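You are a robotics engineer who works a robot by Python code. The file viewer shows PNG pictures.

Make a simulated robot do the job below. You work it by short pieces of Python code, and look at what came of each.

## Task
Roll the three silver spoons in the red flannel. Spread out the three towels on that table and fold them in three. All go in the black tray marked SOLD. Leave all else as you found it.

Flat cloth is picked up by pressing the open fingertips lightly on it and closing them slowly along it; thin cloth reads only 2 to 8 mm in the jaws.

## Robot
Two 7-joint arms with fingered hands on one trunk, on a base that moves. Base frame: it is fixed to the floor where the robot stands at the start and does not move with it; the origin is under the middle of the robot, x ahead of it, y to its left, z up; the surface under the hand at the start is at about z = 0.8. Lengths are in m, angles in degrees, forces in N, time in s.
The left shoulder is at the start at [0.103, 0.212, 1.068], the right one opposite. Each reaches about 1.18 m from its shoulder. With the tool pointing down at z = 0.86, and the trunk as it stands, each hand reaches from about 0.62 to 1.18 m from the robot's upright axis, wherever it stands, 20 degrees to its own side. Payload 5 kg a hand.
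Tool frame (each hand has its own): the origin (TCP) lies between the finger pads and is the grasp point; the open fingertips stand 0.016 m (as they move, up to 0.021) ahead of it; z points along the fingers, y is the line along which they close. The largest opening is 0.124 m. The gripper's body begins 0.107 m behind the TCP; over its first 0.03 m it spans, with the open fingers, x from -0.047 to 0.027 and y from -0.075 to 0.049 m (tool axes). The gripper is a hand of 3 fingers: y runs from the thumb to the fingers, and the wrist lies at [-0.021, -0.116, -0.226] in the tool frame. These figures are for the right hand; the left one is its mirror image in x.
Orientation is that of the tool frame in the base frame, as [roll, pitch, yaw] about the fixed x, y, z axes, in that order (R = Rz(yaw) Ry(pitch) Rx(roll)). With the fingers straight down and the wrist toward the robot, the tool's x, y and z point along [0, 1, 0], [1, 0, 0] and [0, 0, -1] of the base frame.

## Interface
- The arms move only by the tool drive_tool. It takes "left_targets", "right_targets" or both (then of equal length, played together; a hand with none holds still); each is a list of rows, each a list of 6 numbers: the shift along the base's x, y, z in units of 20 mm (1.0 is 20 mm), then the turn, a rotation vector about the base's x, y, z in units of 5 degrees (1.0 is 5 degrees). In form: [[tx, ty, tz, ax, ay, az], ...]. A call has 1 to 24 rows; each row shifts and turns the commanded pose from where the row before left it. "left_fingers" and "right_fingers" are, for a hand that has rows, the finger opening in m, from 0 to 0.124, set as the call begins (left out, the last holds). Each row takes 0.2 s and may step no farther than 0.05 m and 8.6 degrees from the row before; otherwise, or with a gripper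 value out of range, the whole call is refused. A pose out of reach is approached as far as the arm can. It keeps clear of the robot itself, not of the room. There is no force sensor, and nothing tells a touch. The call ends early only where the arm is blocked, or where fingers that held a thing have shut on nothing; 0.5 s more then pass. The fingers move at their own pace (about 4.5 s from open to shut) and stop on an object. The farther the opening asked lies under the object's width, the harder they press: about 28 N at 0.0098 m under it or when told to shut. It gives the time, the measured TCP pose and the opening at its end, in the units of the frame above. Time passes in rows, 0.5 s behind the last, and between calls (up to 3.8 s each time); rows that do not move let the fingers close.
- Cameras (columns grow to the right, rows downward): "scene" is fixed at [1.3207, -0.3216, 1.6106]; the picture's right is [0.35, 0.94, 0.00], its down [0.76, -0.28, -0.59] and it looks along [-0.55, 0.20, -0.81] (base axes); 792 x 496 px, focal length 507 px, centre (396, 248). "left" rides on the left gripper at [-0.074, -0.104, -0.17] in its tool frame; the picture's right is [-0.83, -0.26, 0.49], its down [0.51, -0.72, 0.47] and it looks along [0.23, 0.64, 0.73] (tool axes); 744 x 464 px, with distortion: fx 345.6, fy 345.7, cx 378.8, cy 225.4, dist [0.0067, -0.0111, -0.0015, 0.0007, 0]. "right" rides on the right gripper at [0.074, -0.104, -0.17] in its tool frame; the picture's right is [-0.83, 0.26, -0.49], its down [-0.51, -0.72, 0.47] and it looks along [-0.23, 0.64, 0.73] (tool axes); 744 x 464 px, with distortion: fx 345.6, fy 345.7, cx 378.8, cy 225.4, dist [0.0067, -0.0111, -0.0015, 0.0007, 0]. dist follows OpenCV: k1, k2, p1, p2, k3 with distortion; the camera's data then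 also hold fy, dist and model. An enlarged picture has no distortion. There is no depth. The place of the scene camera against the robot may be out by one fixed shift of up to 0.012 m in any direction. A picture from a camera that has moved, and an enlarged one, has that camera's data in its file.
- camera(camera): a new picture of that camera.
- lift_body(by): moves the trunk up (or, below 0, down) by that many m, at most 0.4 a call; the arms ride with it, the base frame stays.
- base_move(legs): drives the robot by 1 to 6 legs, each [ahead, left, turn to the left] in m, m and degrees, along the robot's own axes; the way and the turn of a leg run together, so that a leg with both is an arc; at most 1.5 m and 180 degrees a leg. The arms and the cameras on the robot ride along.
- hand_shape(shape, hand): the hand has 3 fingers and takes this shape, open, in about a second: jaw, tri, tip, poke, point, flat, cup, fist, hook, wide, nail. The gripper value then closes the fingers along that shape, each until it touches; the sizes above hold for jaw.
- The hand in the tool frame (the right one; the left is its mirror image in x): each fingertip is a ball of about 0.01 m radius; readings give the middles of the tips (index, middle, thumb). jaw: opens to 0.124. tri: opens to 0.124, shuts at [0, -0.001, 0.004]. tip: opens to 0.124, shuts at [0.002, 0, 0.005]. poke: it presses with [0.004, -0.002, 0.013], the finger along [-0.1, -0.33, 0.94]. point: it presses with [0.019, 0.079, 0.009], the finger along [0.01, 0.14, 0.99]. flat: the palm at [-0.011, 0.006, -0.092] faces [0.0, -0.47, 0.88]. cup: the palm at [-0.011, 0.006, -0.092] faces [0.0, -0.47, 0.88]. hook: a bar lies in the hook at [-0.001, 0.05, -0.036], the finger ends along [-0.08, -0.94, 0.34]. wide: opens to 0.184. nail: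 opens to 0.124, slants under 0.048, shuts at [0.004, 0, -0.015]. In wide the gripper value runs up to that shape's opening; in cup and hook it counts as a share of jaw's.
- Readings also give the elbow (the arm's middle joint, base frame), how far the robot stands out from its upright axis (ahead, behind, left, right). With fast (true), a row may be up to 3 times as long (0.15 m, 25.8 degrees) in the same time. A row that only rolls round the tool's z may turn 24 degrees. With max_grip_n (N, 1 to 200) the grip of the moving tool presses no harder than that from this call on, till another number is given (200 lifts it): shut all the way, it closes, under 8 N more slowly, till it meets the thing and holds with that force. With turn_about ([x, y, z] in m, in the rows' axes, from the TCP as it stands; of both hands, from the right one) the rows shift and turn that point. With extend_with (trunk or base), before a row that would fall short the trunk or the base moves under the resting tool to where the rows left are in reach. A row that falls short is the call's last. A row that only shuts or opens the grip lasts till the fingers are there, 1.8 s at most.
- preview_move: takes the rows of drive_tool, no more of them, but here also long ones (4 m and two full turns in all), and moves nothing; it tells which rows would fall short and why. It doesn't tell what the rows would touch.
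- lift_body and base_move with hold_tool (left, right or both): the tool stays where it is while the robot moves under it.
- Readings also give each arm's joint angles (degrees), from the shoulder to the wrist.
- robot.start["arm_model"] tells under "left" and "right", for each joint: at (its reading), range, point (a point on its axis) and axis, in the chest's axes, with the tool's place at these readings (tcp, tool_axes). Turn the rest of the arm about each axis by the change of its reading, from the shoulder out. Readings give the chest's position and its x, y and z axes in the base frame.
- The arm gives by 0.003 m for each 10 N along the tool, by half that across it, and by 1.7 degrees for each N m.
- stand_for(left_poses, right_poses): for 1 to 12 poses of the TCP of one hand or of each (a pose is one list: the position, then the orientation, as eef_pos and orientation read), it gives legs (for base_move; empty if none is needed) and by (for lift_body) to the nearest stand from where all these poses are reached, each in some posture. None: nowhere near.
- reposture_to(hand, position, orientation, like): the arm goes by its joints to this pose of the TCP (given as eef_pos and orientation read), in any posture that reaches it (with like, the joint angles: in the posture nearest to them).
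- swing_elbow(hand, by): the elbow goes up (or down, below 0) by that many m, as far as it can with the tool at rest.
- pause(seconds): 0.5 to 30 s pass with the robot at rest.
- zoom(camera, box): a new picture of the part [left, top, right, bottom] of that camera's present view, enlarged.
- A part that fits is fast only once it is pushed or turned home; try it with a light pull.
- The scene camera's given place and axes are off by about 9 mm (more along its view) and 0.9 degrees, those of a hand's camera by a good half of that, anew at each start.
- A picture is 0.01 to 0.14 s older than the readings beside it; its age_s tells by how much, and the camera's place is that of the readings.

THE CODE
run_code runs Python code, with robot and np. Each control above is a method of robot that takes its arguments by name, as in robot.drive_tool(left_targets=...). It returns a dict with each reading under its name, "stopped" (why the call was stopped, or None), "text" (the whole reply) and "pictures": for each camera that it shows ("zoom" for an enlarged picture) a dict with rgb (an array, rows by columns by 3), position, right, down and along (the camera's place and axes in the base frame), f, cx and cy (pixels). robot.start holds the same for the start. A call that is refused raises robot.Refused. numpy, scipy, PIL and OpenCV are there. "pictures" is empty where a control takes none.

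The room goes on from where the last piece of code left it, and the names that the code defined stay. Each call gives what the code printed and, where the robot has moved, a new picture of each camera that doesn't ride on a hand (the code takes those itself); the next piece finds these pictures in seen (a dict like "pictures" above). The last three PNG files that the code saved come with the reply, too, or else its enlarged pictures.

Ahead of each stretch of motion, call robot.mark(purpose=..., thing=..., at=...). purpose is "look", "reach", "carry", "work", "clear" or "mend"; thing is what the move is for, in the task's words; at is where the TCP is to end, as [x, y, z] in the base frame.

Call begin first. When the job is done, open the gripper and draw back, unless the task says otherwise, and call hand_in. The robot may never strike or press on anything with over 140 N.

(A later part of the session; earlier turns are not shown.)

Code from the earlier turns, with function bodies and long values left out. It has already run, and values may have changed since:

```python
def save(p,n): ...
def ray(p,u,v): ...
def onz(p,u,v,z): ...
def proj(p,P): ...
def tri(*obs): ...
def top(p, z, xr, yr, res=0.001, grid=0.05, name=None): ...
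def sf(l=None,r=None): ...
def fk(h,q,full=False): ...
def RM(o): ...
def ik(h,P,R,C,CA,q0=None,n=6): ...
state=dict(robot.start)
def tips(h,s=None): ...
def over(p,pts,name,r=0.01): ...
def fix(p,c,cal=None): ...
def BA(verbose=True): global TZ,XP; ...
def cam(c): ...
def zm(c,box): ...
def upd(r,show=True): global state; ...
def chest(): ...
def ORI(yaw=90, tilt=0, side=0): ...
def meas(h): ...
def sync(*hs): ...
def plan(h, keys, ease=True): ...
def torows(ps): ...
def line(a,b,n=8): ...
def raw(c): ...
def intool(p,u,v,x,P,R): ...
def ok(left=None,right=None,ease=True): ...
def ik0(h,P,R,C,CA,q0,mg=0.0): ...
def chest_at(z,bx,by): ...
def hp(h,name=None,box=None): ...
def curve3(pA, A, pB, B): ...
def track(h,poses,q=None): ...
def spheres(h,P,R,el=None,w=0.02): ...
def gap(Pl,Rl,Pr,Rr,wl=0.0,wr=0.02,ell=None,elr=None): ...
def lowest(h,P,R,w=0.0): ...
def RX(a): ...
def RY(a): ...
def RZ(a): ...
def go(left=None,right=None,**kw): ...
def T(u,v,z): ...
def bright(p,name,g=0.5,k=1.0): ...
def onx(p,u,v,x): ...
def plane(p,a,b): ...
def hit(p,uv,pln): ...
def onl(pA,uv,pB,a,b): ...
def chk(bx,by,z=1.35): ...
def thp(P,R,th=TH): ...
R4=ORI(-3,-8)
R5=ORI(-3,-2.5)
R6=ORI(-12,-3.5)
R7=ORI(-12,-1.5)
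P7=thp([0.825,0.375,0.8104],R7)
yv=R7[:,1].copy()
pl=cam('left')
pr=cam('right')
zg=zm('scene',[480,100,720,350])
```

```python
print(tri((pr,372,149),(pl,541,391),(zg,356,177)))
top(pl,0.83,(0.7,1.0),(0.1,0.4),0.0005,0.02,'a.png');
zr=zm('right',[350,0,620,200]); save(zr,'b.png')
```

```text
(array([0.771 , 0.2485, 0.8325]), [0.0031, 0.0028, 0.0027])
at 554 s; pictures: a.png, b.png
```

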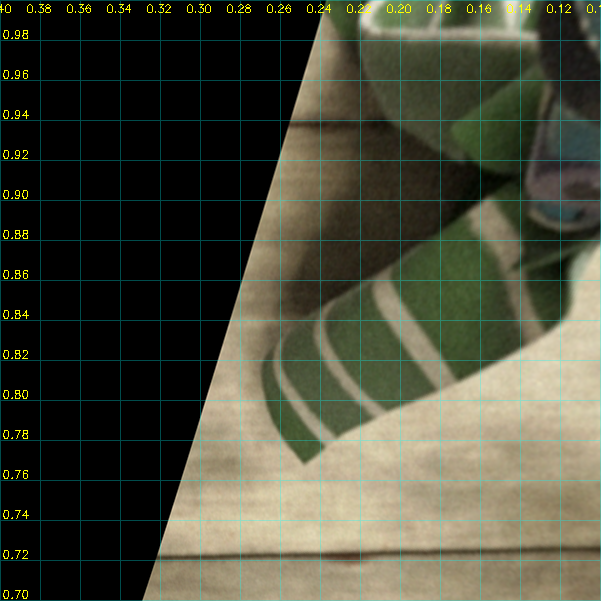

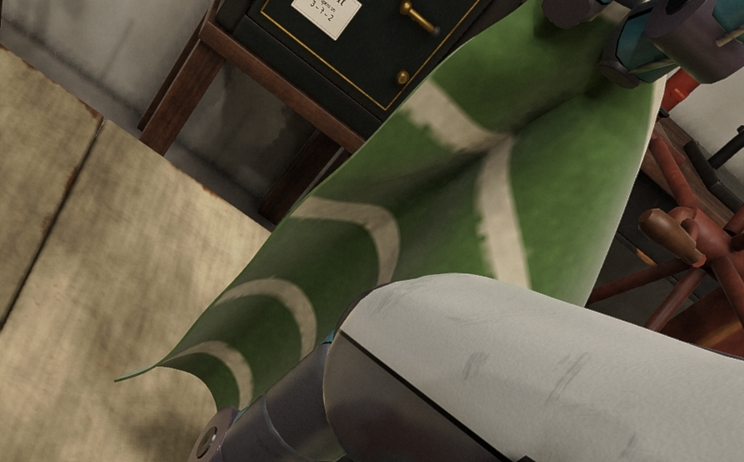

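```python
zl=zm('left',[450,340,570,450]); zr=zm('right',[355,85,475,200]); zg=zm('scene',[555,130,615,200])
bright(zl,'a.png',0.7);bright(zr,'b.png',0.7);bright(zg,'c.png',0.7)
```

```text
at 554 s; pictures: a.png, b.png, c.png
```

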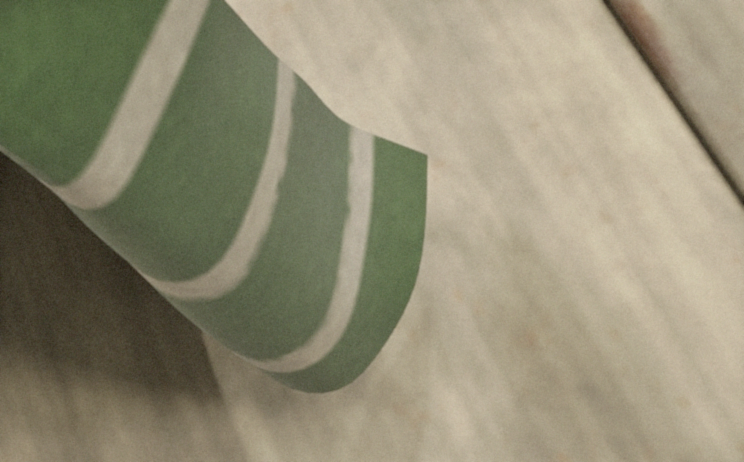

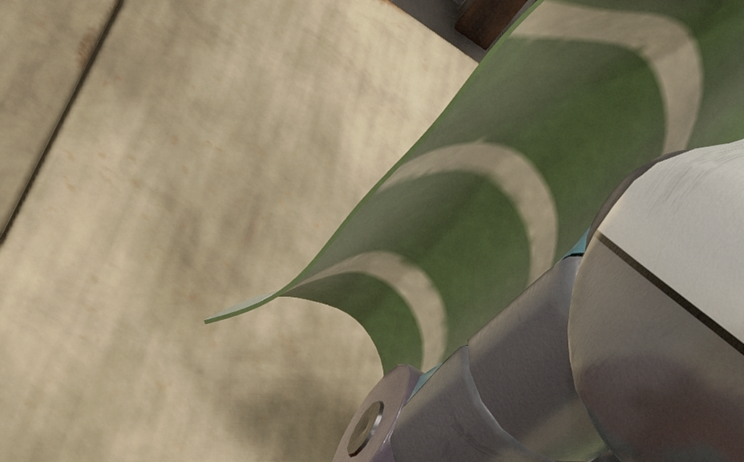

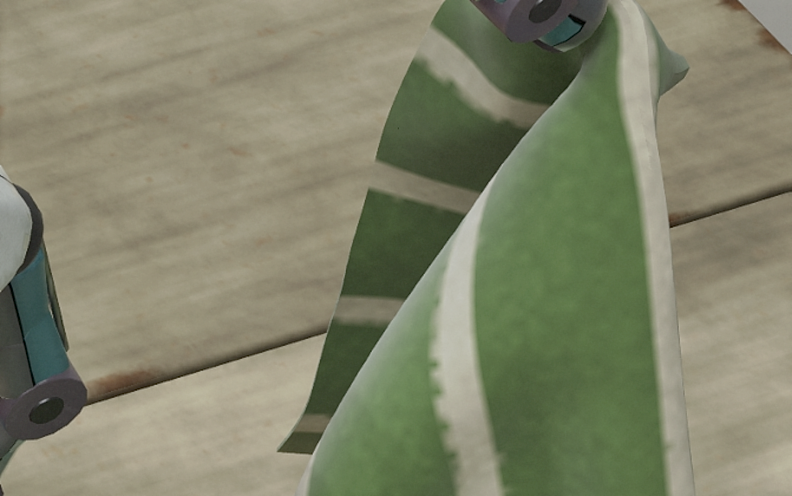

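```python
print('c',tri((zl,427,155),(zr,205,322),(zg,278,451)))
print('s5',tri((zl,362,130),(zr,288,288),(zg,300,423)))
print('s4',tri((zl,287,66),(zr,378,190),(zg,337,309)))
print('s3',tri((zr,520,22),(zg,372,175)))
print('side',onz(zl,424,240,0.835),onz(zl,400,320,0.835),onz(zl,340,390,0.835), onz(zr,282,296,0.835),onz(zr,340,308,0.835),onz(zr,378,350,0.835))
Pl,Rl=meas('left')
for yaw in (185,195,205):
  for ln in (-30,-45):
    R=RZ(yaw-180)@RY(ln)@ORI(180,0)
    track('right',[([0.786,0.256,0.848],R)]); print(yaw,ln,gap(Pl,Rl,[0.786,0.256,0.848],R,0,0.04),R[:,2].round(2))
```

```text
c (array([0.7792, 0.2325, 0.8308]), [0.0029, 0.0021, 0.0009])
s5 (array([0.7884, 0.2279, 0.8557]), [0.0041, 0.0036, 0.0018])
s4 (array([0.7889, 0.2232, 0.8991]), [0.0021, 0.0022, 0.0017])
s3 (array([0.7891, 0.2186, 0.9498]), [0.0007, 0.0007])
side [0.7853745 0.2485129 0.835    ] [0.79801898 0.26076668 0.835     ] [0.81664421 0.26851017 0.835     ] [0.79837797 0.25391296 0.835     ] [0.81595565 0.26336157 0.835     ] [0.83030528 0.25641255 0.835     ]
right [0.786 0.256 0.848] 0.0 [ 63  14 -76  96  37 -51 -26] [ 0.56 -0.29  1.04]
185 -30 0.041 [ 0.5   0.04 -0.87]
right [0.786 0.256 0.848] 0.0 [ 53  14 -71 100  17 -48 -29] [ 0.5  -0.29  0.98]
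185 -45 0.088 [ 0.7   0.06 -0.71]
right [0.786 0.256 0.848] 0.0 [ 66  15 -78  94  51 -47 -41] [ 0.57 -0.3   1.05]
195 -30 0.028 [ 0.48  0.13 -0.87]
right [0.786 0.256 0.848] 0.0 [ 57  16 -73  99  31 -42 -42] [ 0.52 -0.31  1.  ]
195 -45 0.079 [ 0.68  0.18 -0.71]
right [0.786 0.256 0.848] 0.0 [ 69  15 -80  91  65 -45 -57] [ 0.59 -0.3   1.07]
205 -30 0.016 [ 0.45  0.21 -0.87]
right [0.786 0.256 0.848] 0.0 [ 62  18 -77  96  48 -36 -57] [ 0.55 -0.32  1.03]
205 -45 0.071 [ 0.64  0.3  -0.71]
at 554 s; pictures: none, as the robot has not moved
```

```python
Rg=RZ(25)@RY(-40)@ORI(180,0); Pp=np.array([0.797,0.244,0.849]); Pg=Pp-0.004*Rg[:,2]
robot.mark(purpose='reach',thing='green towel second corner',at=Pg.round(3).tolist())
go(right=[(6,[0.748,0.135,0.905],RZ(12)@RY(-22)@ORI(180,0)),(12,Pg-0.06*Rg[:,2],Rg)])
pl=cam('left'); pr=cam('right'); zg=zm('scene',[520,110,640,230]); save(pl,'a.png'); save(pr,'b.png'); save(zg,'c.png')
```

```text
t 556.8 stopped None
  left [0.8144, 0.2146, 1.045] [178.3, 0.1, -0.2] w 0.0 q [85, 57, -72, 99, 110, -68, -55] el [0.48, 0.6, 1.26]
  right [0.7591, 0.2261, 0.8982] [179.9, 39.9, -155.0] w 0.0407 q [66, 22, -77, 105, 52, -43, -52] el [0.56, -0.36, 1.06]
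   err right [-0.6 -0.5  0.2] [0.  0.1 0.1] tips [[0.7434, 0.2526, 0.8891], [0.7601, 0.2605, 0.9032], [0.7739, 0.1985, 0.8958]]
at 557 s; pictures: scene, a.png, b.png, c.png
```

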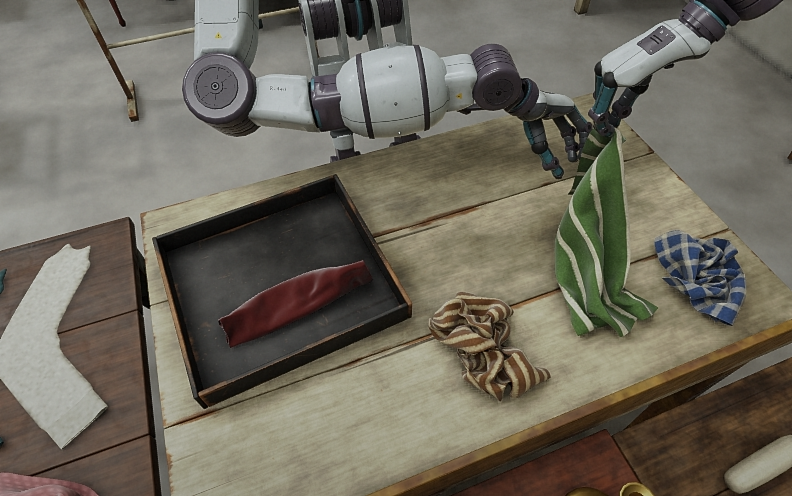

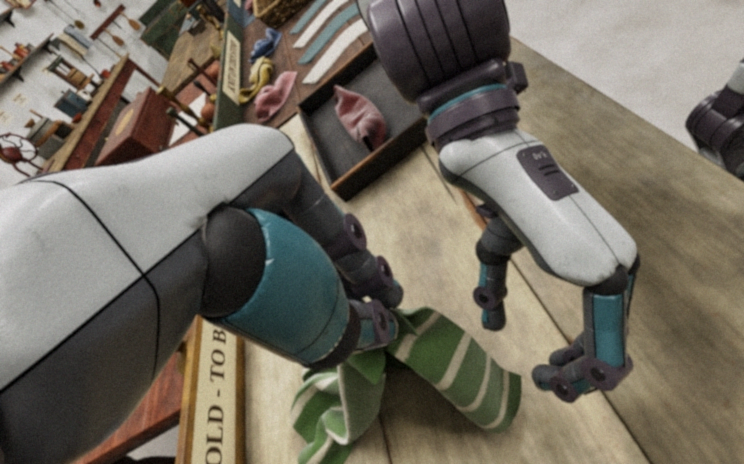

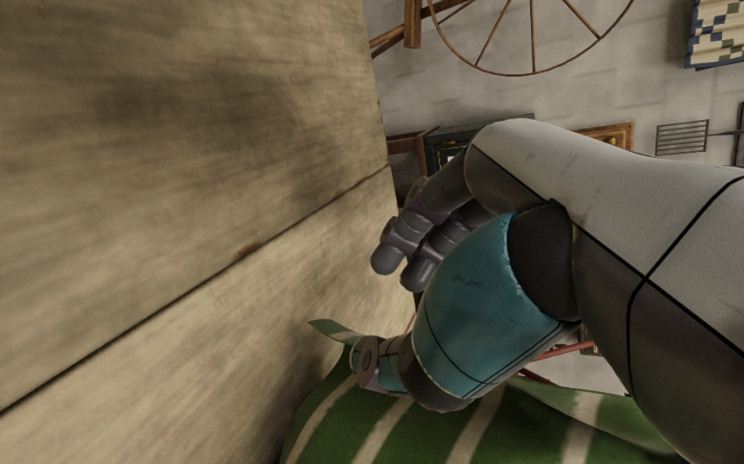

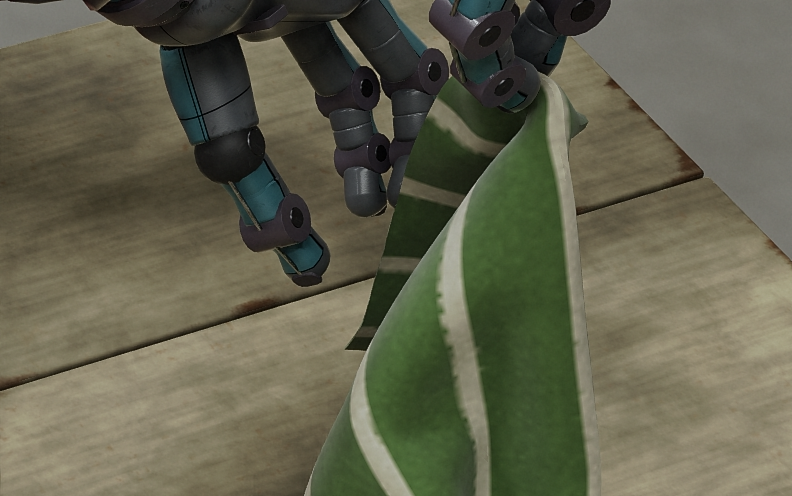

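```python
print(tri((pl,521,376),(pr,308,321),(zg,345,350)))
go(right=[(6,Pg,Rg)],rf=0.034)
go(right=[(8,None,None)],rf=0.0,max_grip_n=20)
pl=cam('left'); pr=cam('right'); zr=zm('right',[290,230,470,400]); save(pl,'a.png'); save(zr,'b.png')
```

```text
(array([0.7796, 0.2311, 0.8306]), [0.0018, 0.0012, 0.0018])
t 558.3 stopped None
  left [0.8145, 0.2145, 1.045] [178.3, 0.1, -0.2] w 0.0 q [85, 57, -72, 99, 110, -68, -55] el [0.48, 0.6, 1.26]
  right [0.794, 0.242, 0.8524] [179.7, 39.9, -155.1] w 0.033 q [65, 19, -78, 95, 56, -38, -58] el [0.56, -0.33, 1.06]
   err right [-0.7 -0.9  0.3] [0.2 0.2 0.1] tips [[0.7805, 0.2648, 0.8429], [0.7966, 0.2729, 0.8587], [0.8075, 0.2181, 0.8491]]
t 561.9 stopped None
  left [0.8145, 0.2148, 1.0448] [178.3, 0.1, -0.2] w 0.0 q [85, 57, -72, 99, 110, -68, -55] el [0.48, 0.6, 1.26]
  right [0.794, 0.2419, 0.8523] [179.7, 39.9, -155.1] w 0.0 q [65, 19, -78, 95, 56, -38, -58] el [0.56, -0.33, 1.06]
   err right [-0.7 -1.   0.2] [0.2 0.2 0.1] tips [[0.7924, 0.246, 0.8462], [0.8048, 0.2519, 0.8591], [0.8034, 0.2362, 0.8521]]
at 562 s; pictures: scene, a.png, b.png
```

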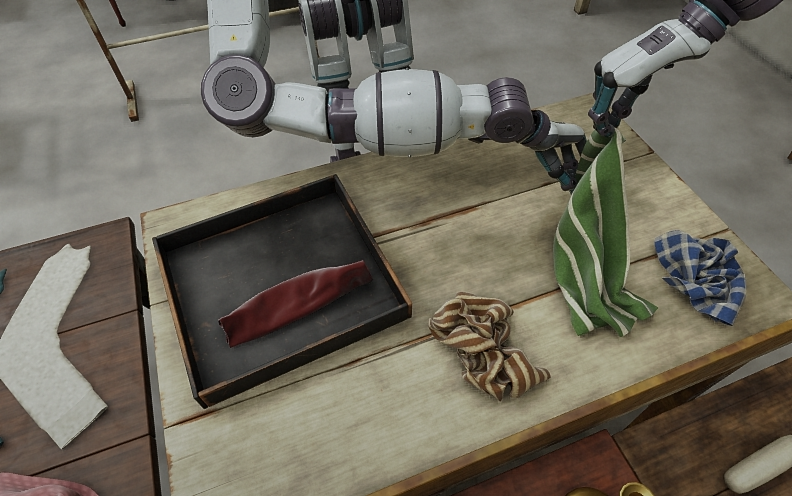

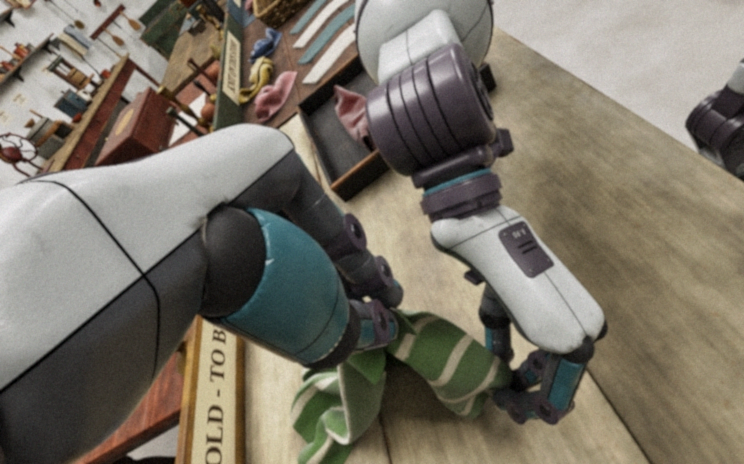

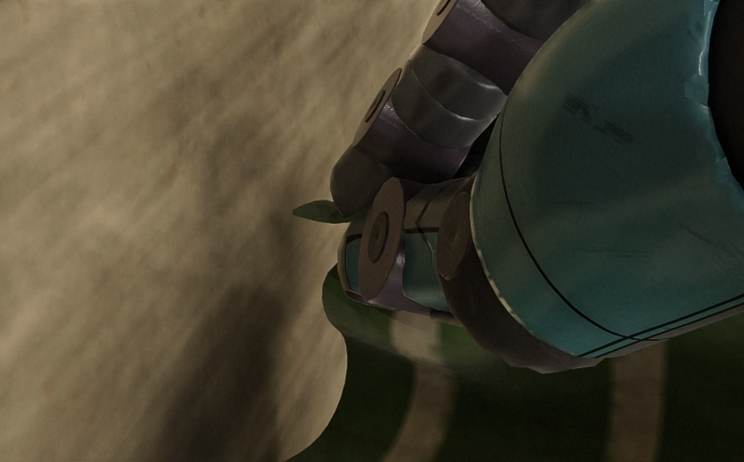

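```python
Rr2=RZ(18)@RY(-25)@ORI(180,0); Rl2=RY(-25)@ORI(0,-1.5)
Lk=[(6,[0.82,0.245,1.02],RY(-8)@ORI(0,-1.5)),(11,[0.86,0.255,1.05],RY(-18)@ORI(0,-1.5)),(22,[0.975,0.255,1.21],Rl2),(23,None,None)]
Rk=[(6,[0.795,0.125,0.90],RZ(22)@RY(-35)@ORI(180,0)),(11,[0.85,0.072,1.03],RZ(18)@RY(-28)@ORI(180,0)),(22,[0.975,0.068,1.21],Rr2),(23,None,None)]
a=plan('left',Lk);b=plan('right',Rk)
print([round(np.linalg.norm(p[0]-q[0]),3) for p,q in zip(a,b)])
print([gap(p[0],p[1],q[0],q[1],0,0) for p,q in zip(a,b)])
print(ok(Lk,Rk))
```

```text
[np.float64(0.196), np.float64(0.187), np.float64(0.176), np.float64(0.168), np.float64(0.166), np.float64(0.168), np.float64(0.172), np.float64(0.174), np.float64(0.175), np.float64(0.179), np.float64(0.183), np.float64(0.184), np.float64(0.184), np.float64(0.185), np.float64(0.185), np.float64(0.186), np.float64(0.186), np.float64(0.186), np.float64(0.187), np.float64(0.187), np.float64(0.187), np.float64(0.187), np.float64(0.187), np.float64(0.187)]
[np.float64(0.055), np.float64(0.061), np.float64(0.063), np.float64(0.064), np.float64(0.066), np.float64(0.072), np.float64(0.076), np.float64(0.073), np.float64(0.068), np.float64(0.061), np.float64(0.054), np.float64(0.051), np.float64(0.049), np.float64(0.049), np.float64(0.049), np.float64(0.05), np.float64(0.05), np.float64(0.051), np.float64(0.051), np.float64(0.051), np.float64(0.051), np.float64(0.05), np.float64(0.05), np.float64(0.05)]
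True
at 562 s; pictures: scene
```

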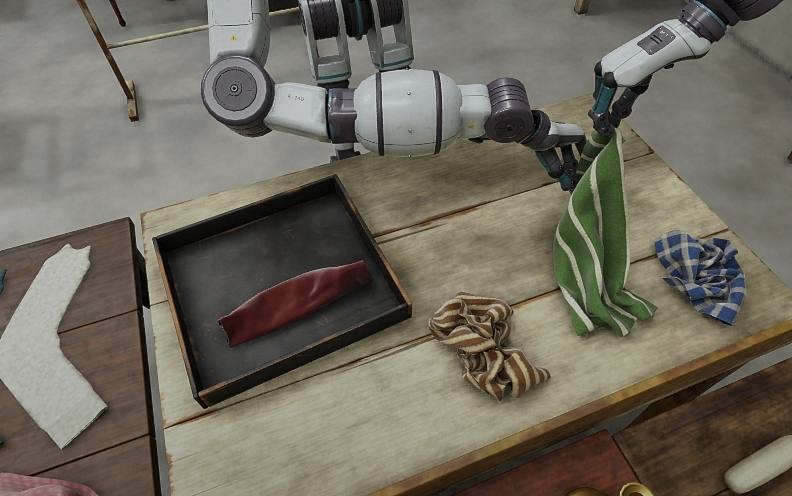

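```python
robot.mark(purpose='work',thing='green towel: lift by two corners to spread it',at=[0.975,0.16,1.21])
go(left=Lk,right=Rk)
pl=cam('left'); pr=cam('right'); save(pl,'a.png'); save(pr,'b.png')
```

```text
t 566.7 stopped None
  left [0.9737, 0.2531, 1.2106] [178.3, -25.0, -0.2] w 0.0 q [95, 52, -66, 86, 106, -67, -69] el [0.52, 0.57, 1.31]
  right [0.974, 0.068, 1.2109] [-180.0, 24.9, -161.7] w 0.0 q [95, 23, -64, 79, 96, -71, -66] el [0.65, -0.37, 1.28]
   err left [-1.3 -1.9  0.6] [-0.2  0.  -0.3] tips [[0.966, 0.2538, 1.2029], [0.9898, 0.2479, 1.2115], [0.9761, 0.2632, 1.2082]]
   err right [-1.   0.   0.9] [-0.   0.1  0.3] tips [[0.9714, 0.0718, 1.2049], [0.9865, 0.0805, 1.2117], [0.9827, 0.0615, 1.2086]]
at 567 s; pictures: scene, a.png, b.png
```

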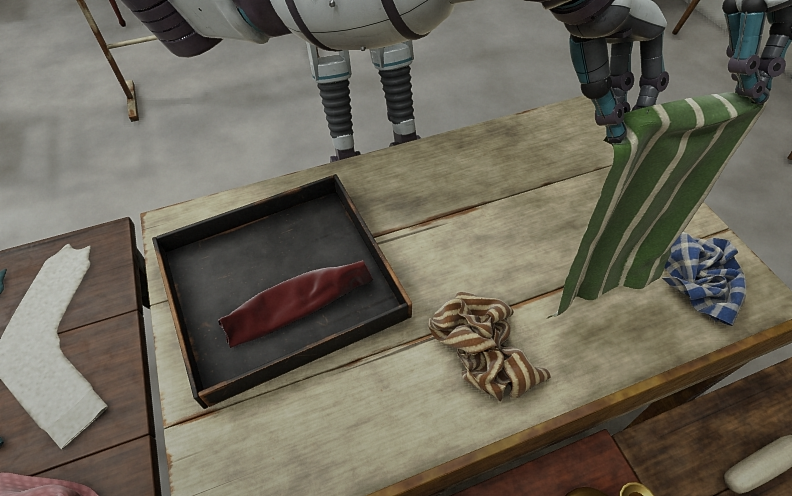

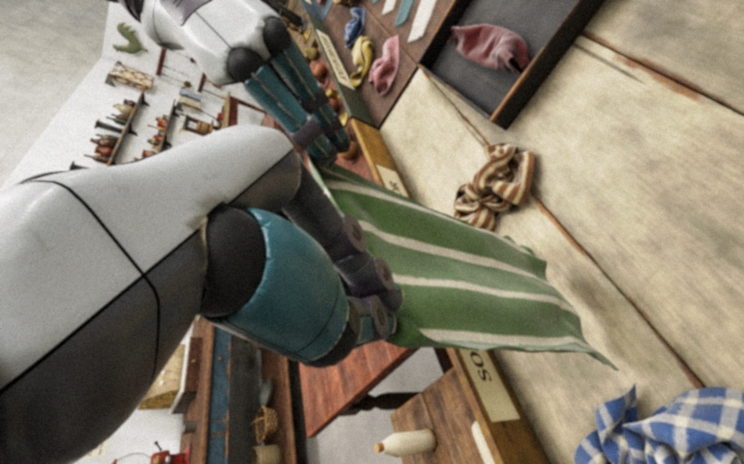

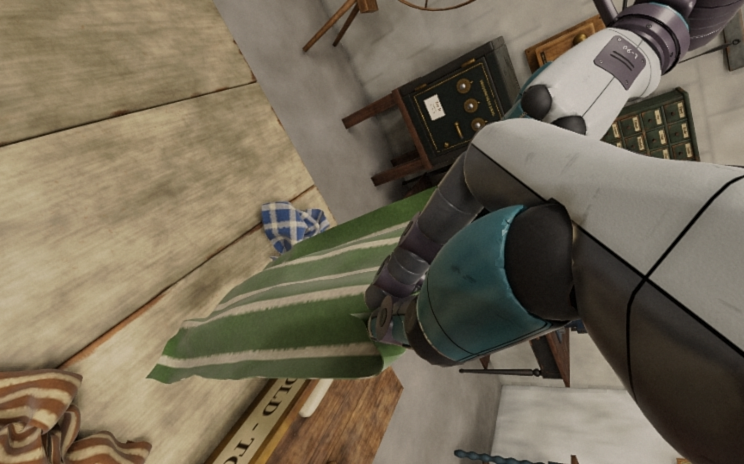

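```python
zg=zm('scene',[520,70,792,340]); pl=cam('left'); pr=cam('right'); save(zg,'a.png'); save(pl,'b.png'); save(pr,'c.png')
```

```text
at 570 s; pictures: a.png, b.png, c.png
```

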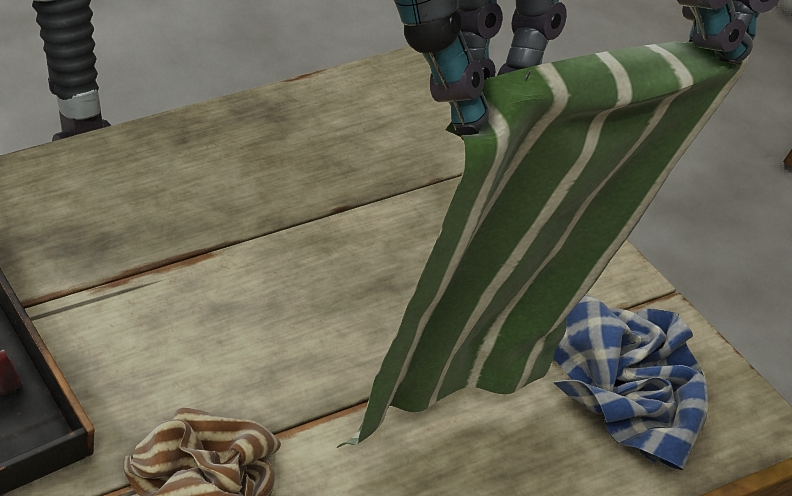

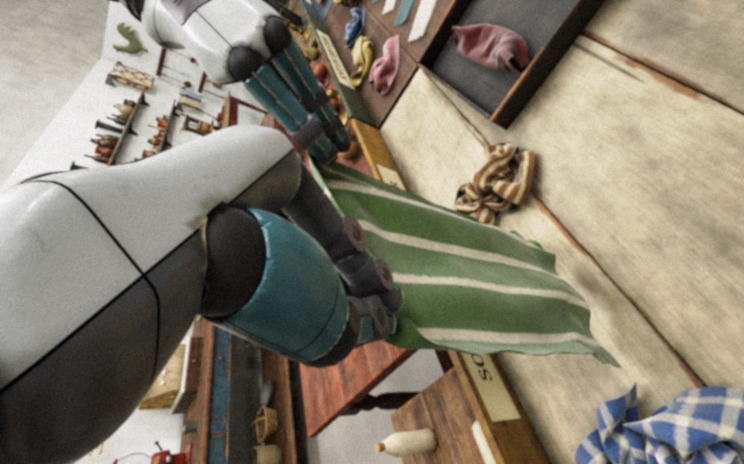

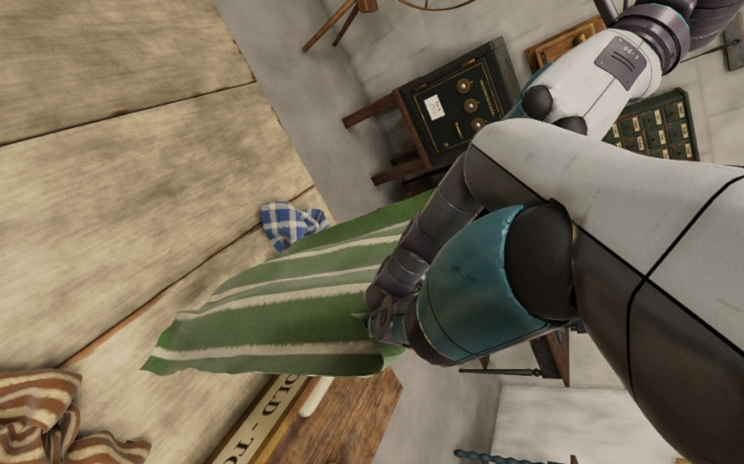

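```python
print('R',tri((zg,337,446),(pr,140,369)))
print('L',tri((zg,548,376),(pl,618,364)))
print('s5',tri((zg,385,408),(pr,153,352)))
print(onx(zg,515,392,0.98),onx(zg,472,386,0.98),onx(zg,432,400,0.98))
```

```text
R (array([1.0126, 0.0416, 0.8527]), [0.0002, 0.0002])
L (array([1.0064, 0.2707, 0.8421]), [0.0053, 0.0053])
s5 (array([1.004 , 0.0674, 0.8869]), [0.0151, 0.0151])
[0.98  0.298 0.754] [0.98  0.224 0.806] [0.98  0.178 0.805]
at 570 s; pictures: none, as the robot has not moved
```

```python
def two(keys,yl,yr,Rl,Rr):
    L=[];R=[]
    for i,k in enumerate(keys):
        n,x,z=k[:3]
        a=yl[i] if isinstance(yl,list) else yl; b=yr[i] if isinstance(yr,list) else yr
        L.append((n,[x,a,z],Rl[i] if isinstance(Rl,list) else Rl)); R.append((n,[x,b,z],Rr[i] if isinstance(Rr,list) else Rr))
    return L,R
Lk,Rk=two([(4,0.965,1.175),(8,0.915,1.125),(16,0.775,0.975),(22,0.675,0.865),(24,0.655,0.838)],0.259,0.064,Rl2,Rr2)
print(ok(Lk,Rk))
q=track('left',[(k[1],k[2]) for k in Lk]); q=track('right',[(k[1],k[2]) for k in Rk])
```

```text
True
left [0.965 0.259 1.175] 0.0 [ 92  54 -67  89 105 -64 -69] [0.51 0.58 1.29]
left [0.915 0.259 1.125] 0.0 [ 87  59 -68  98 103 -58 -67] [0.47 0.61 1.28]
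left [0.775 0.259 0.975] 0.0 [ 74  72 -75 116  95 -40 -65] [0.36 0.66 1.26]
left [0.675 0.259 0.865] 0.0 [ 63  76 -81 122  83 -26 -63] [0.32 0.67 1.25]
left [0.655 0.259 0.838] 0.0 [ 60  76 -83 122  79 -23 -62] [0.31 0.67 1.25]
right [0.965 0.064 1.175] 0.0 [ 92  25 -65  82  95 -68 -65] [ 0.64 -0.38  1.26]
right [0.915 0.064 1.125] 0.0 [ 88  29 -66  92  91 -64 -60] [ 0.62 -0.41  1.23]
right [0.775 0.064 0.975] 0.0 [ 74  37 -72 112  75 -54 -50] [ 0.55 -0.47  1.15]
right [0.675 0.064 0.865] 0.0 [ 61  40 -76 119  58 -49 -44] [ 0.49 -0.49  1.08]
right [0.655 0.064 0.838] 0.0 [ 58  40 -77 119  55 -47 -43] [ 0.48 -0.49  1.07]
at 570 s; pictures: scene
```

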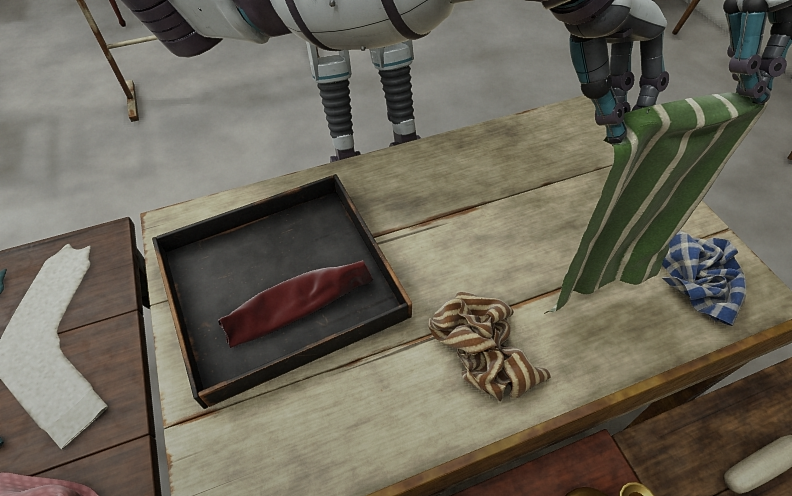

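```python
robot.mark(purpose='work',thing='green towel: spread it flat',at=[0.655,0.16,0.838])
Lk,Rk=two([(4,0.955,1.172),(8,0.905,1.12),(16,0.77,0.975),(22,0.675,0.865),(24,0.655,0.838)],0.259,0.064,Rl2,Rr2)
go(left=Lk,right=Rk)
pl=cam('left'); pr=cam('right'); zg=zm('scene',[420,110,720,340]); save(pl,'a.png'); save(pr,'b.png'); top(zg,0.805,(0.6,1.08),(-0.04,0.36),0.0006,0.02,'c.png');
```

```text
t 575.4 stopped None
  left [0.6543, 0.2565, 0.8402] [178.3, -25.4, -0.1] w 0.0 q [58, 76, -80, 123, 79, -23, -62] el [0.31, 0.67, 1.24]
  right [0.6547, 0.0649, 0.8402] [-179.8, 25.0, -161.7] w 0.0 q [60, 40, -79, 119, 55, -46, -42] el [0.48, -0.49, 1.08]
   err left [-0.7 -2.5  2.2] [-0.2 -0.4 -0.2] tips [[0.6472, 0.2569, 0.8325], [0.6704, 0.2513, 0.8413], [0.6574, 0.2662, 0.8377]]
   err right [-0.3  0.9  2.2] [-0.2 -0.1  0.2] tips [[0.6521, 0.0687, 0.8342], [0.6673, 0.0774, 0.841], [0.6634, 0.0584, 0.838]]
at 575 s; pictures: scene, a.png, b.png, c.png
```

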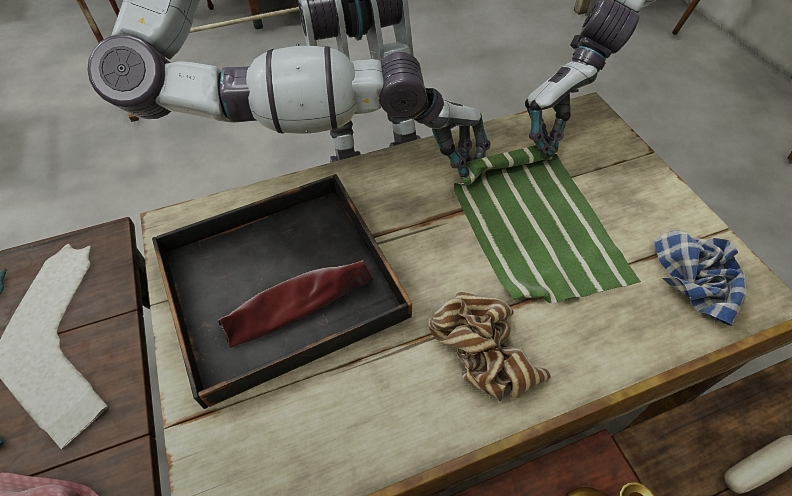

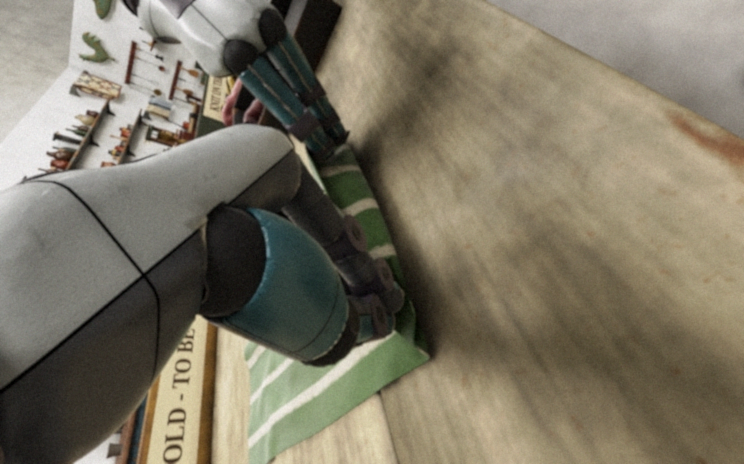

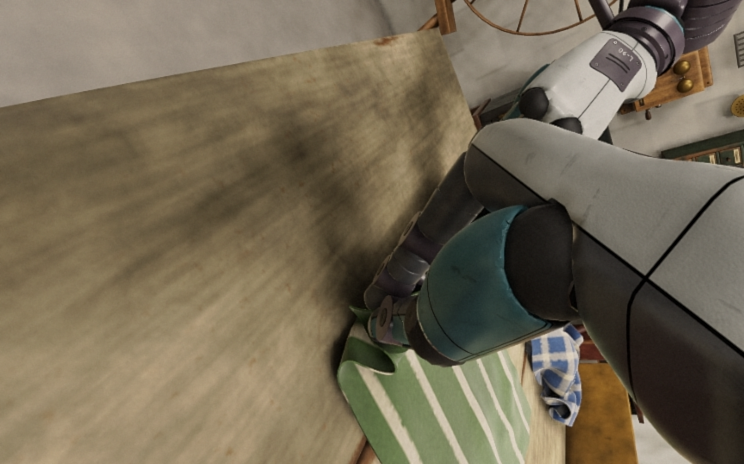

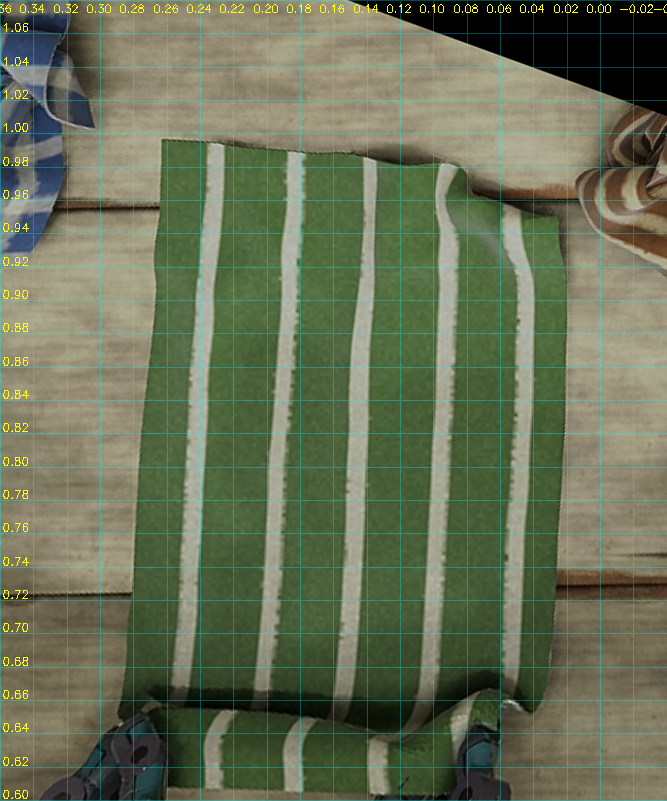

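```python
z1=zm('scene',[495,270,585,325]); save(z1,'a.png'); z2=zm('scene',[440,130,570,210]); save(z2,'b.png')
z3=zm('right',[320,280,520,464]); save(z3,'c.png')
for x in (0.62,0.58,0.55,0.52):
    for ln in (-25,-10):
        track('left',[([x,0.259,0.83],RY(ln)@ORI(0,-1.5))]); track('right',[([x,0.064,0.83],RZ(18)@RY(ln)@ORI(180,0))])
```

```text
left [0.62  0.259 0.83 ] 0.0 [ 55  79 -81 125  74 -21 -58] [0.29 0.68 1.25]
right [0.62  0.064 0.83 ] 0.0 [ 57  41 -80 122  50 -46 -39] [ 0.46 -0.5   1.07]
left [0.62  0.259 0.83 ] 0.0 [ 59  75 -79 120  93 -35 -64] [0.32 0.67 1.24]
right [0.62  0.064 0.83 ] 0.0 [ 63  38 -80 116  68 -54 -41] [ 0.5  -0.47  1.08]
left [0.58  0.259 0.83 ] 0.0 [ 51  81 -81 129  66 -18 -53] [0.27 0.68 1.26]
right [0.58  0.064 0.83 ] 0.0 [ 54  42 -79 127  44 -48 -35] [ 0.44 -0.5   1.05]
left [0.58  0.259 0.83 ] 0.0 [ 57  78 -81 125  89 -33 -62] [0.3  0.68 1.25]
right [0.58  0.064 0.83 ] 0.0 [ 61  39 -81 121  63 -54 -36] [ 0.49 -0.48  1.07]
left [0.55  0.259 0.83 ] 0.0 [ 48  84 -81 132  59 -16 -47] [0.26 0.69 1.27]
right [0.55  0.064 0.83 ] 0.0 [ 51  42 -80 130  40 -50 -33] [ 0.43 -0.5   1.05]
left [0.55  0.259 0.83 ] 0.0 [ 56  80 -82 128  86 -30 -60] [0.28 0.68 1.26]
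right [0.55  0.064 0.83 ] 0.0 [ 59  39 -82 124  59 -55 -33] [ 0.48 -0.48  1.07]
left [0.52  0.259 0.83 ] 0.0 [ 45  86 -82 134  50 -15 -40] [0.24 0.69 1.29]
right [0.52  0.064 0.83 ] 0.0 [ 48  43 -80 133  36 -51 -31] [ 0.41 -0.51  1.04]
left [0.52  0.259 0.83 ] 0.0 [ 54  83 -83 131  83 -28 -58] [0.27 0.69 1.27]
right [0.52  0.064 0.83 ] 0.0 [ 57  40 -82 128  55 -55 -30] [ 0.46 -0.49  1.06]
at 575 s; pictures: a.png, b.png, c.png
```

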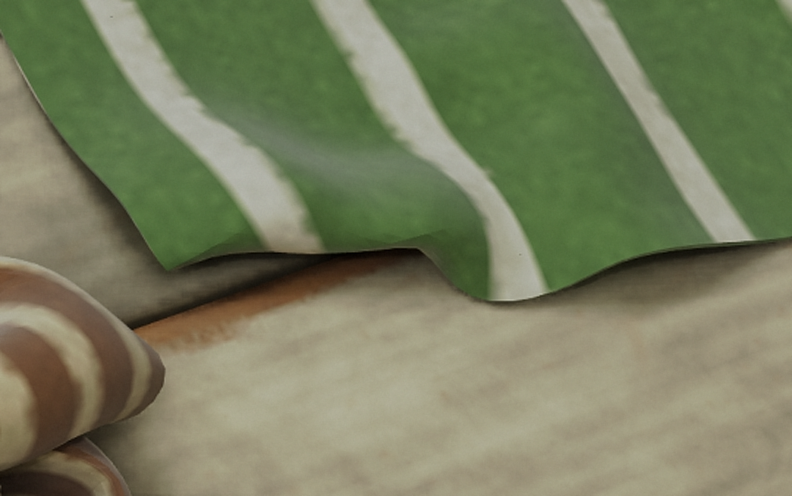

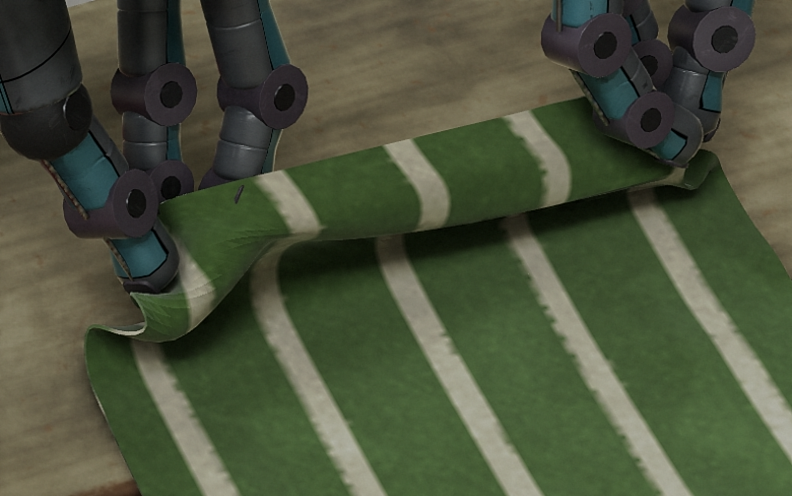

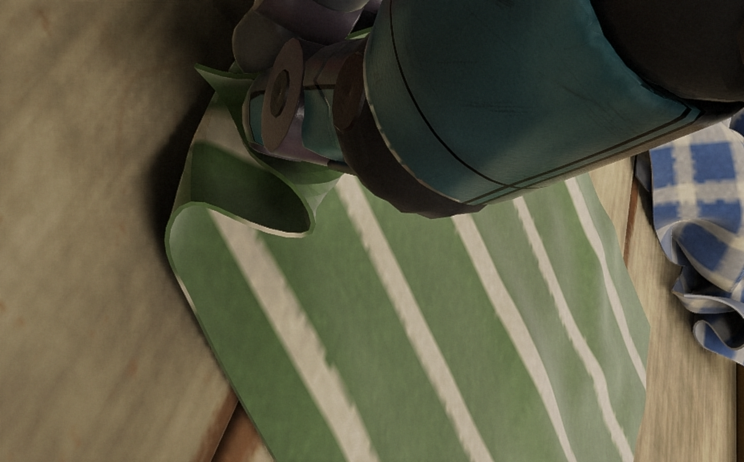

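```python
robot.mark(purpose='work',thing='green towel: spread it flat',at=[0.592,0.16,0.825])
Rl3=RY(-10)@ORI(0,-1.5); Rr3=RZ(18)@RY(-20)@ORI(180,0)
go(left=[(4,[0.62,0.261,0.836],Rl2),(8,[0.595,0.264,0.822],Rl3)],right=[(4,[0.615,0.062,0.838],Rr2),(8,[0.582,0.062,0.830],Rr3)])
pl=cam('left'); z2=zm('scene',[420,105,570,200]); save(z2,'a.png'); z3=zm('right',[320,280,520,464]); save(z3,'b.png'); zg=zm('scene',[420,110,720,340]); top(zg,0.805,(0.54,1.04),(-0.04,0.36),0.0006,0.02,'c.png');
```

```text
t 577.6 stopped None
  left [0.5943, 0.2639, 0.8224] [178.6, -10.1, 0.0] w 0.0 q [60, 77, -83, 122, 92, -33, -64] el [0.31, 0.67, 1.25]
  right [0.5817, 0.0616, 0.8309] [180.0, 20.0, -162.0] w 0.0 q [58, 41, -81, 125, 51, -50, -35] el [0.46, -0.5, 1.07]
   err left [-0.7 -0.1  0.4] [ 0.1 -0.1  0. ] tips [[0.5862, 0.2576, 0.8157], [0.6092, 0.2589, 0.8208], [0.5965, 0.2718, 0.8197]]
   err right [-0.3 -0.4  0.9] [-0. -0.  0.] tips [[0.5786, 0.0652, 0.825], [0.5944, 0.073, 0.831], [0.5902, 0.055, 0.8281]]
at 578 s; pictures: scene, a.png, b.png, c.png
```

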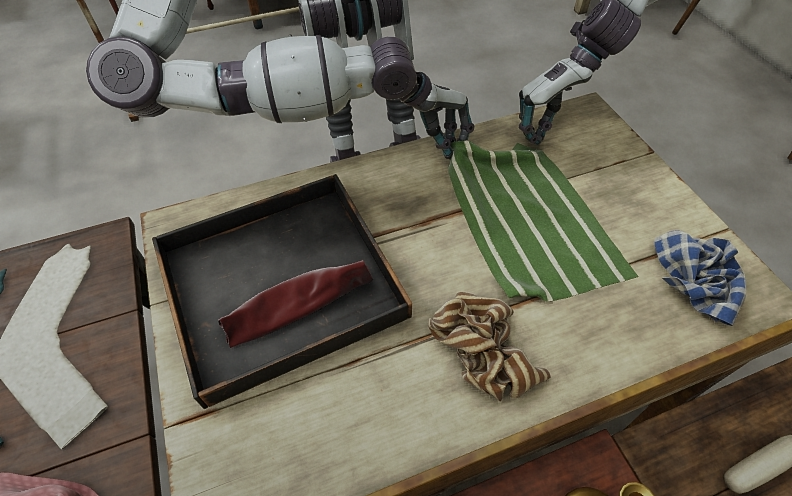

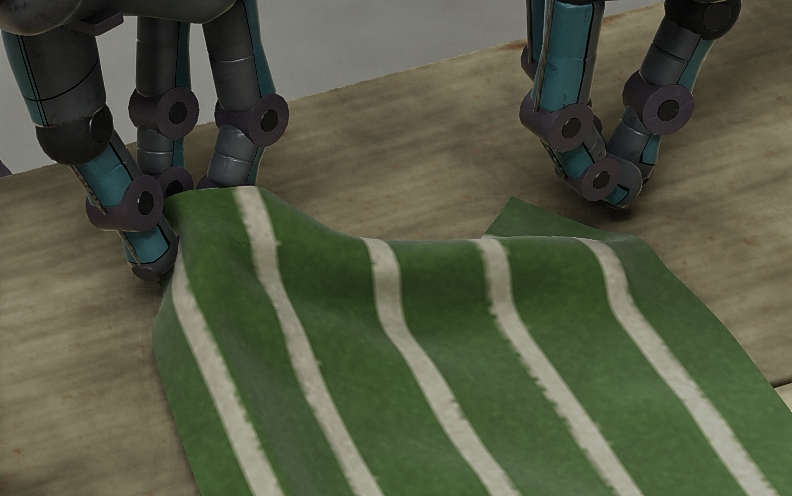

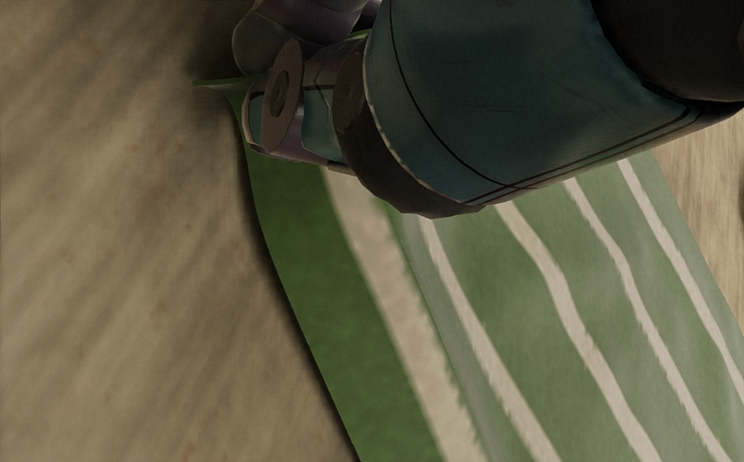

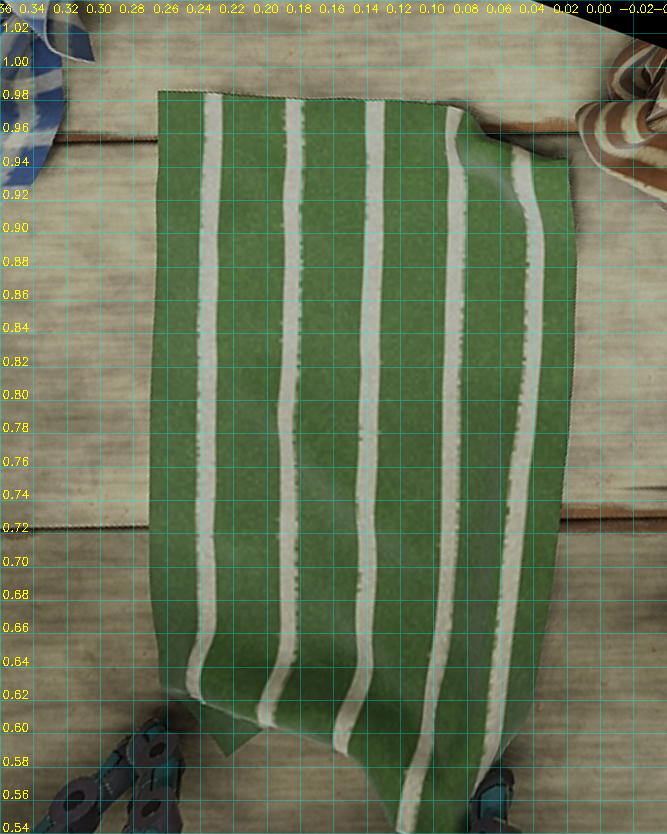

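```python
pl=cam('left'); save(pl,'a.png'); z3=zm('left',[230,130,480,440]); bright(z3,'b.png',0.7); z2=zm('scene',[490,125,560,175]); bright(z2,'c.png',0.7)
```

```text
at 578 s; pictures: a.png, b.png, c.png
```

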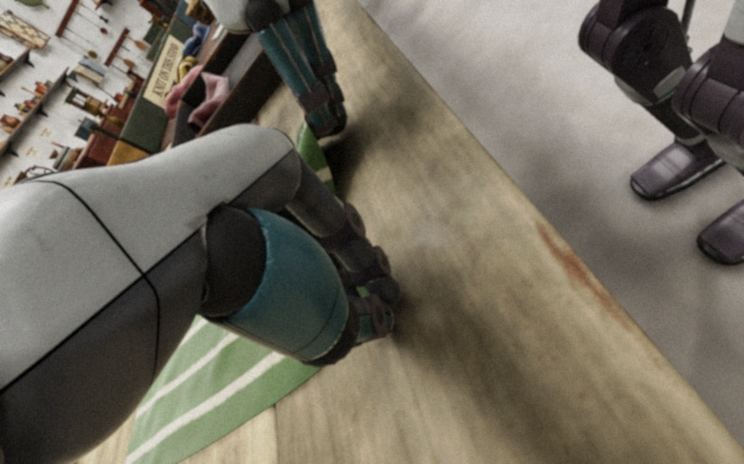

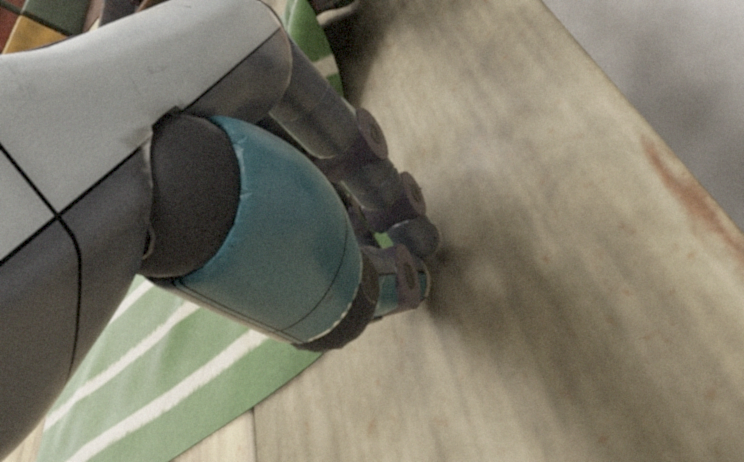

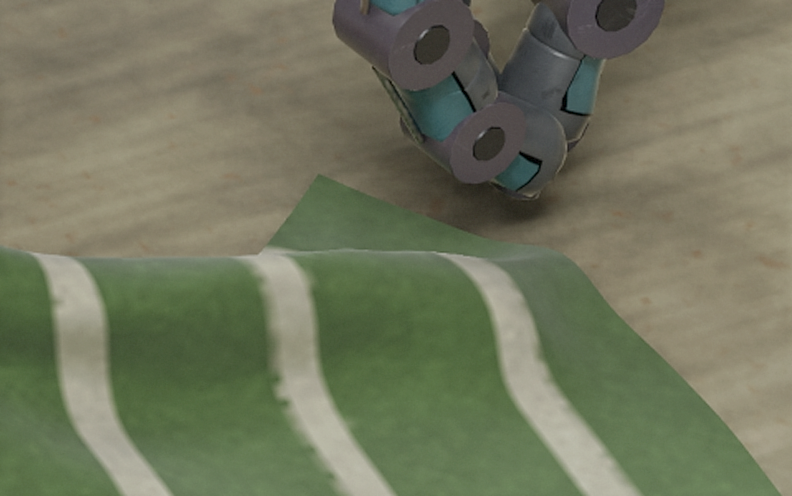

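```python
IX=np.array(state['left_fingertips'][0]); print(IX)
robot.mark(purpose='mend',thing='green towel: smooth the near left corner out',at=thp([0.587,0.271,0.8105],Rl3,IX).round(3).tolist())
go(left=[(2,thp([0.588,0.245,0.83],Rl3,IX),Rl3),(4,thp([0.597,0.224,0.824],Rl3,IX),Rl3),(6,thp([0.598,0.223,0.8105],Rl3,IX),Rl3),(7,None,None),(13,thp([0.587,0.271,0.8105],Rl3,IX),Rl3)])
robot.mark(purpose='clear',thing='green towel',at=[0.56,0.0,0.85])
go(right=[(3,[0.582,0.055,0.829],Rr3),(8,[0.578,0.025,0.829],Rr3),(12,[0.553,-0.012,0.838],Rr3)],rf=0.04)
pl=cam('left'); z2=zm('scene',[400,105,570,210]); save(z2,'a.png'); z3=zm('right',[220,180,520,464]); save(z3,'b.png'); zg=zm('scene',[420,110,720,340]); top(zg,0.805,(0.54,1.04),(-0.04,0.36),0.0006,0.02,'c.png');
```

```text
[-0.0091  0.0062  0.0053]
t 580.5 stopped None
  left [0.5947, 0.2772, 0.8175] [178.6, -10.2, 0.0] w 0.0 q [58, 78, -81, 121, 94, -33, -68] el [0.3, 0.67, 1.25]
  right [0.5817, 0.0617, 0.8309] [180.0, 20.0, -162.0] w 0.0 q [58, 41, -81, 125, 51, -50, -35] el [0.46, -0.5, 1.07]
   err left [-0.4 -0.1  0.4] [ 0.1 -0.2  0. ] tips [[0.5906, 0.2739, 0.8121], [0.6112, 0.2763, 0.8152], [0.5993, 0.2853, 0.8152]]
t 583.5 stopped None
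  left [0.5946, 0.2768, 0.8182] [178.6, -10.1, 0.0] w 0.0 q [58, 78, -81, 121, 94, -33, -67] el [0.3, 0.67, 1.25]
  right [0.5523, -0.0132, 0.8386] [-180.0, 20.1, -162.1] w 0.04 q [56, 52, -81, 132, 53, -46, -39] el [0.42, -0.56, 1.11]
   err right [-0.7 -1.2  0.6] [ 0.  -0.1 -0.1] tips [[0.5361, 0.0138, 0.8304], [0.5588, 0.0197, 0.8386], [0.5632, -0.0421, 0.8349]]
at 584 s; pictures: scene, a.png, b.png, c.png
```

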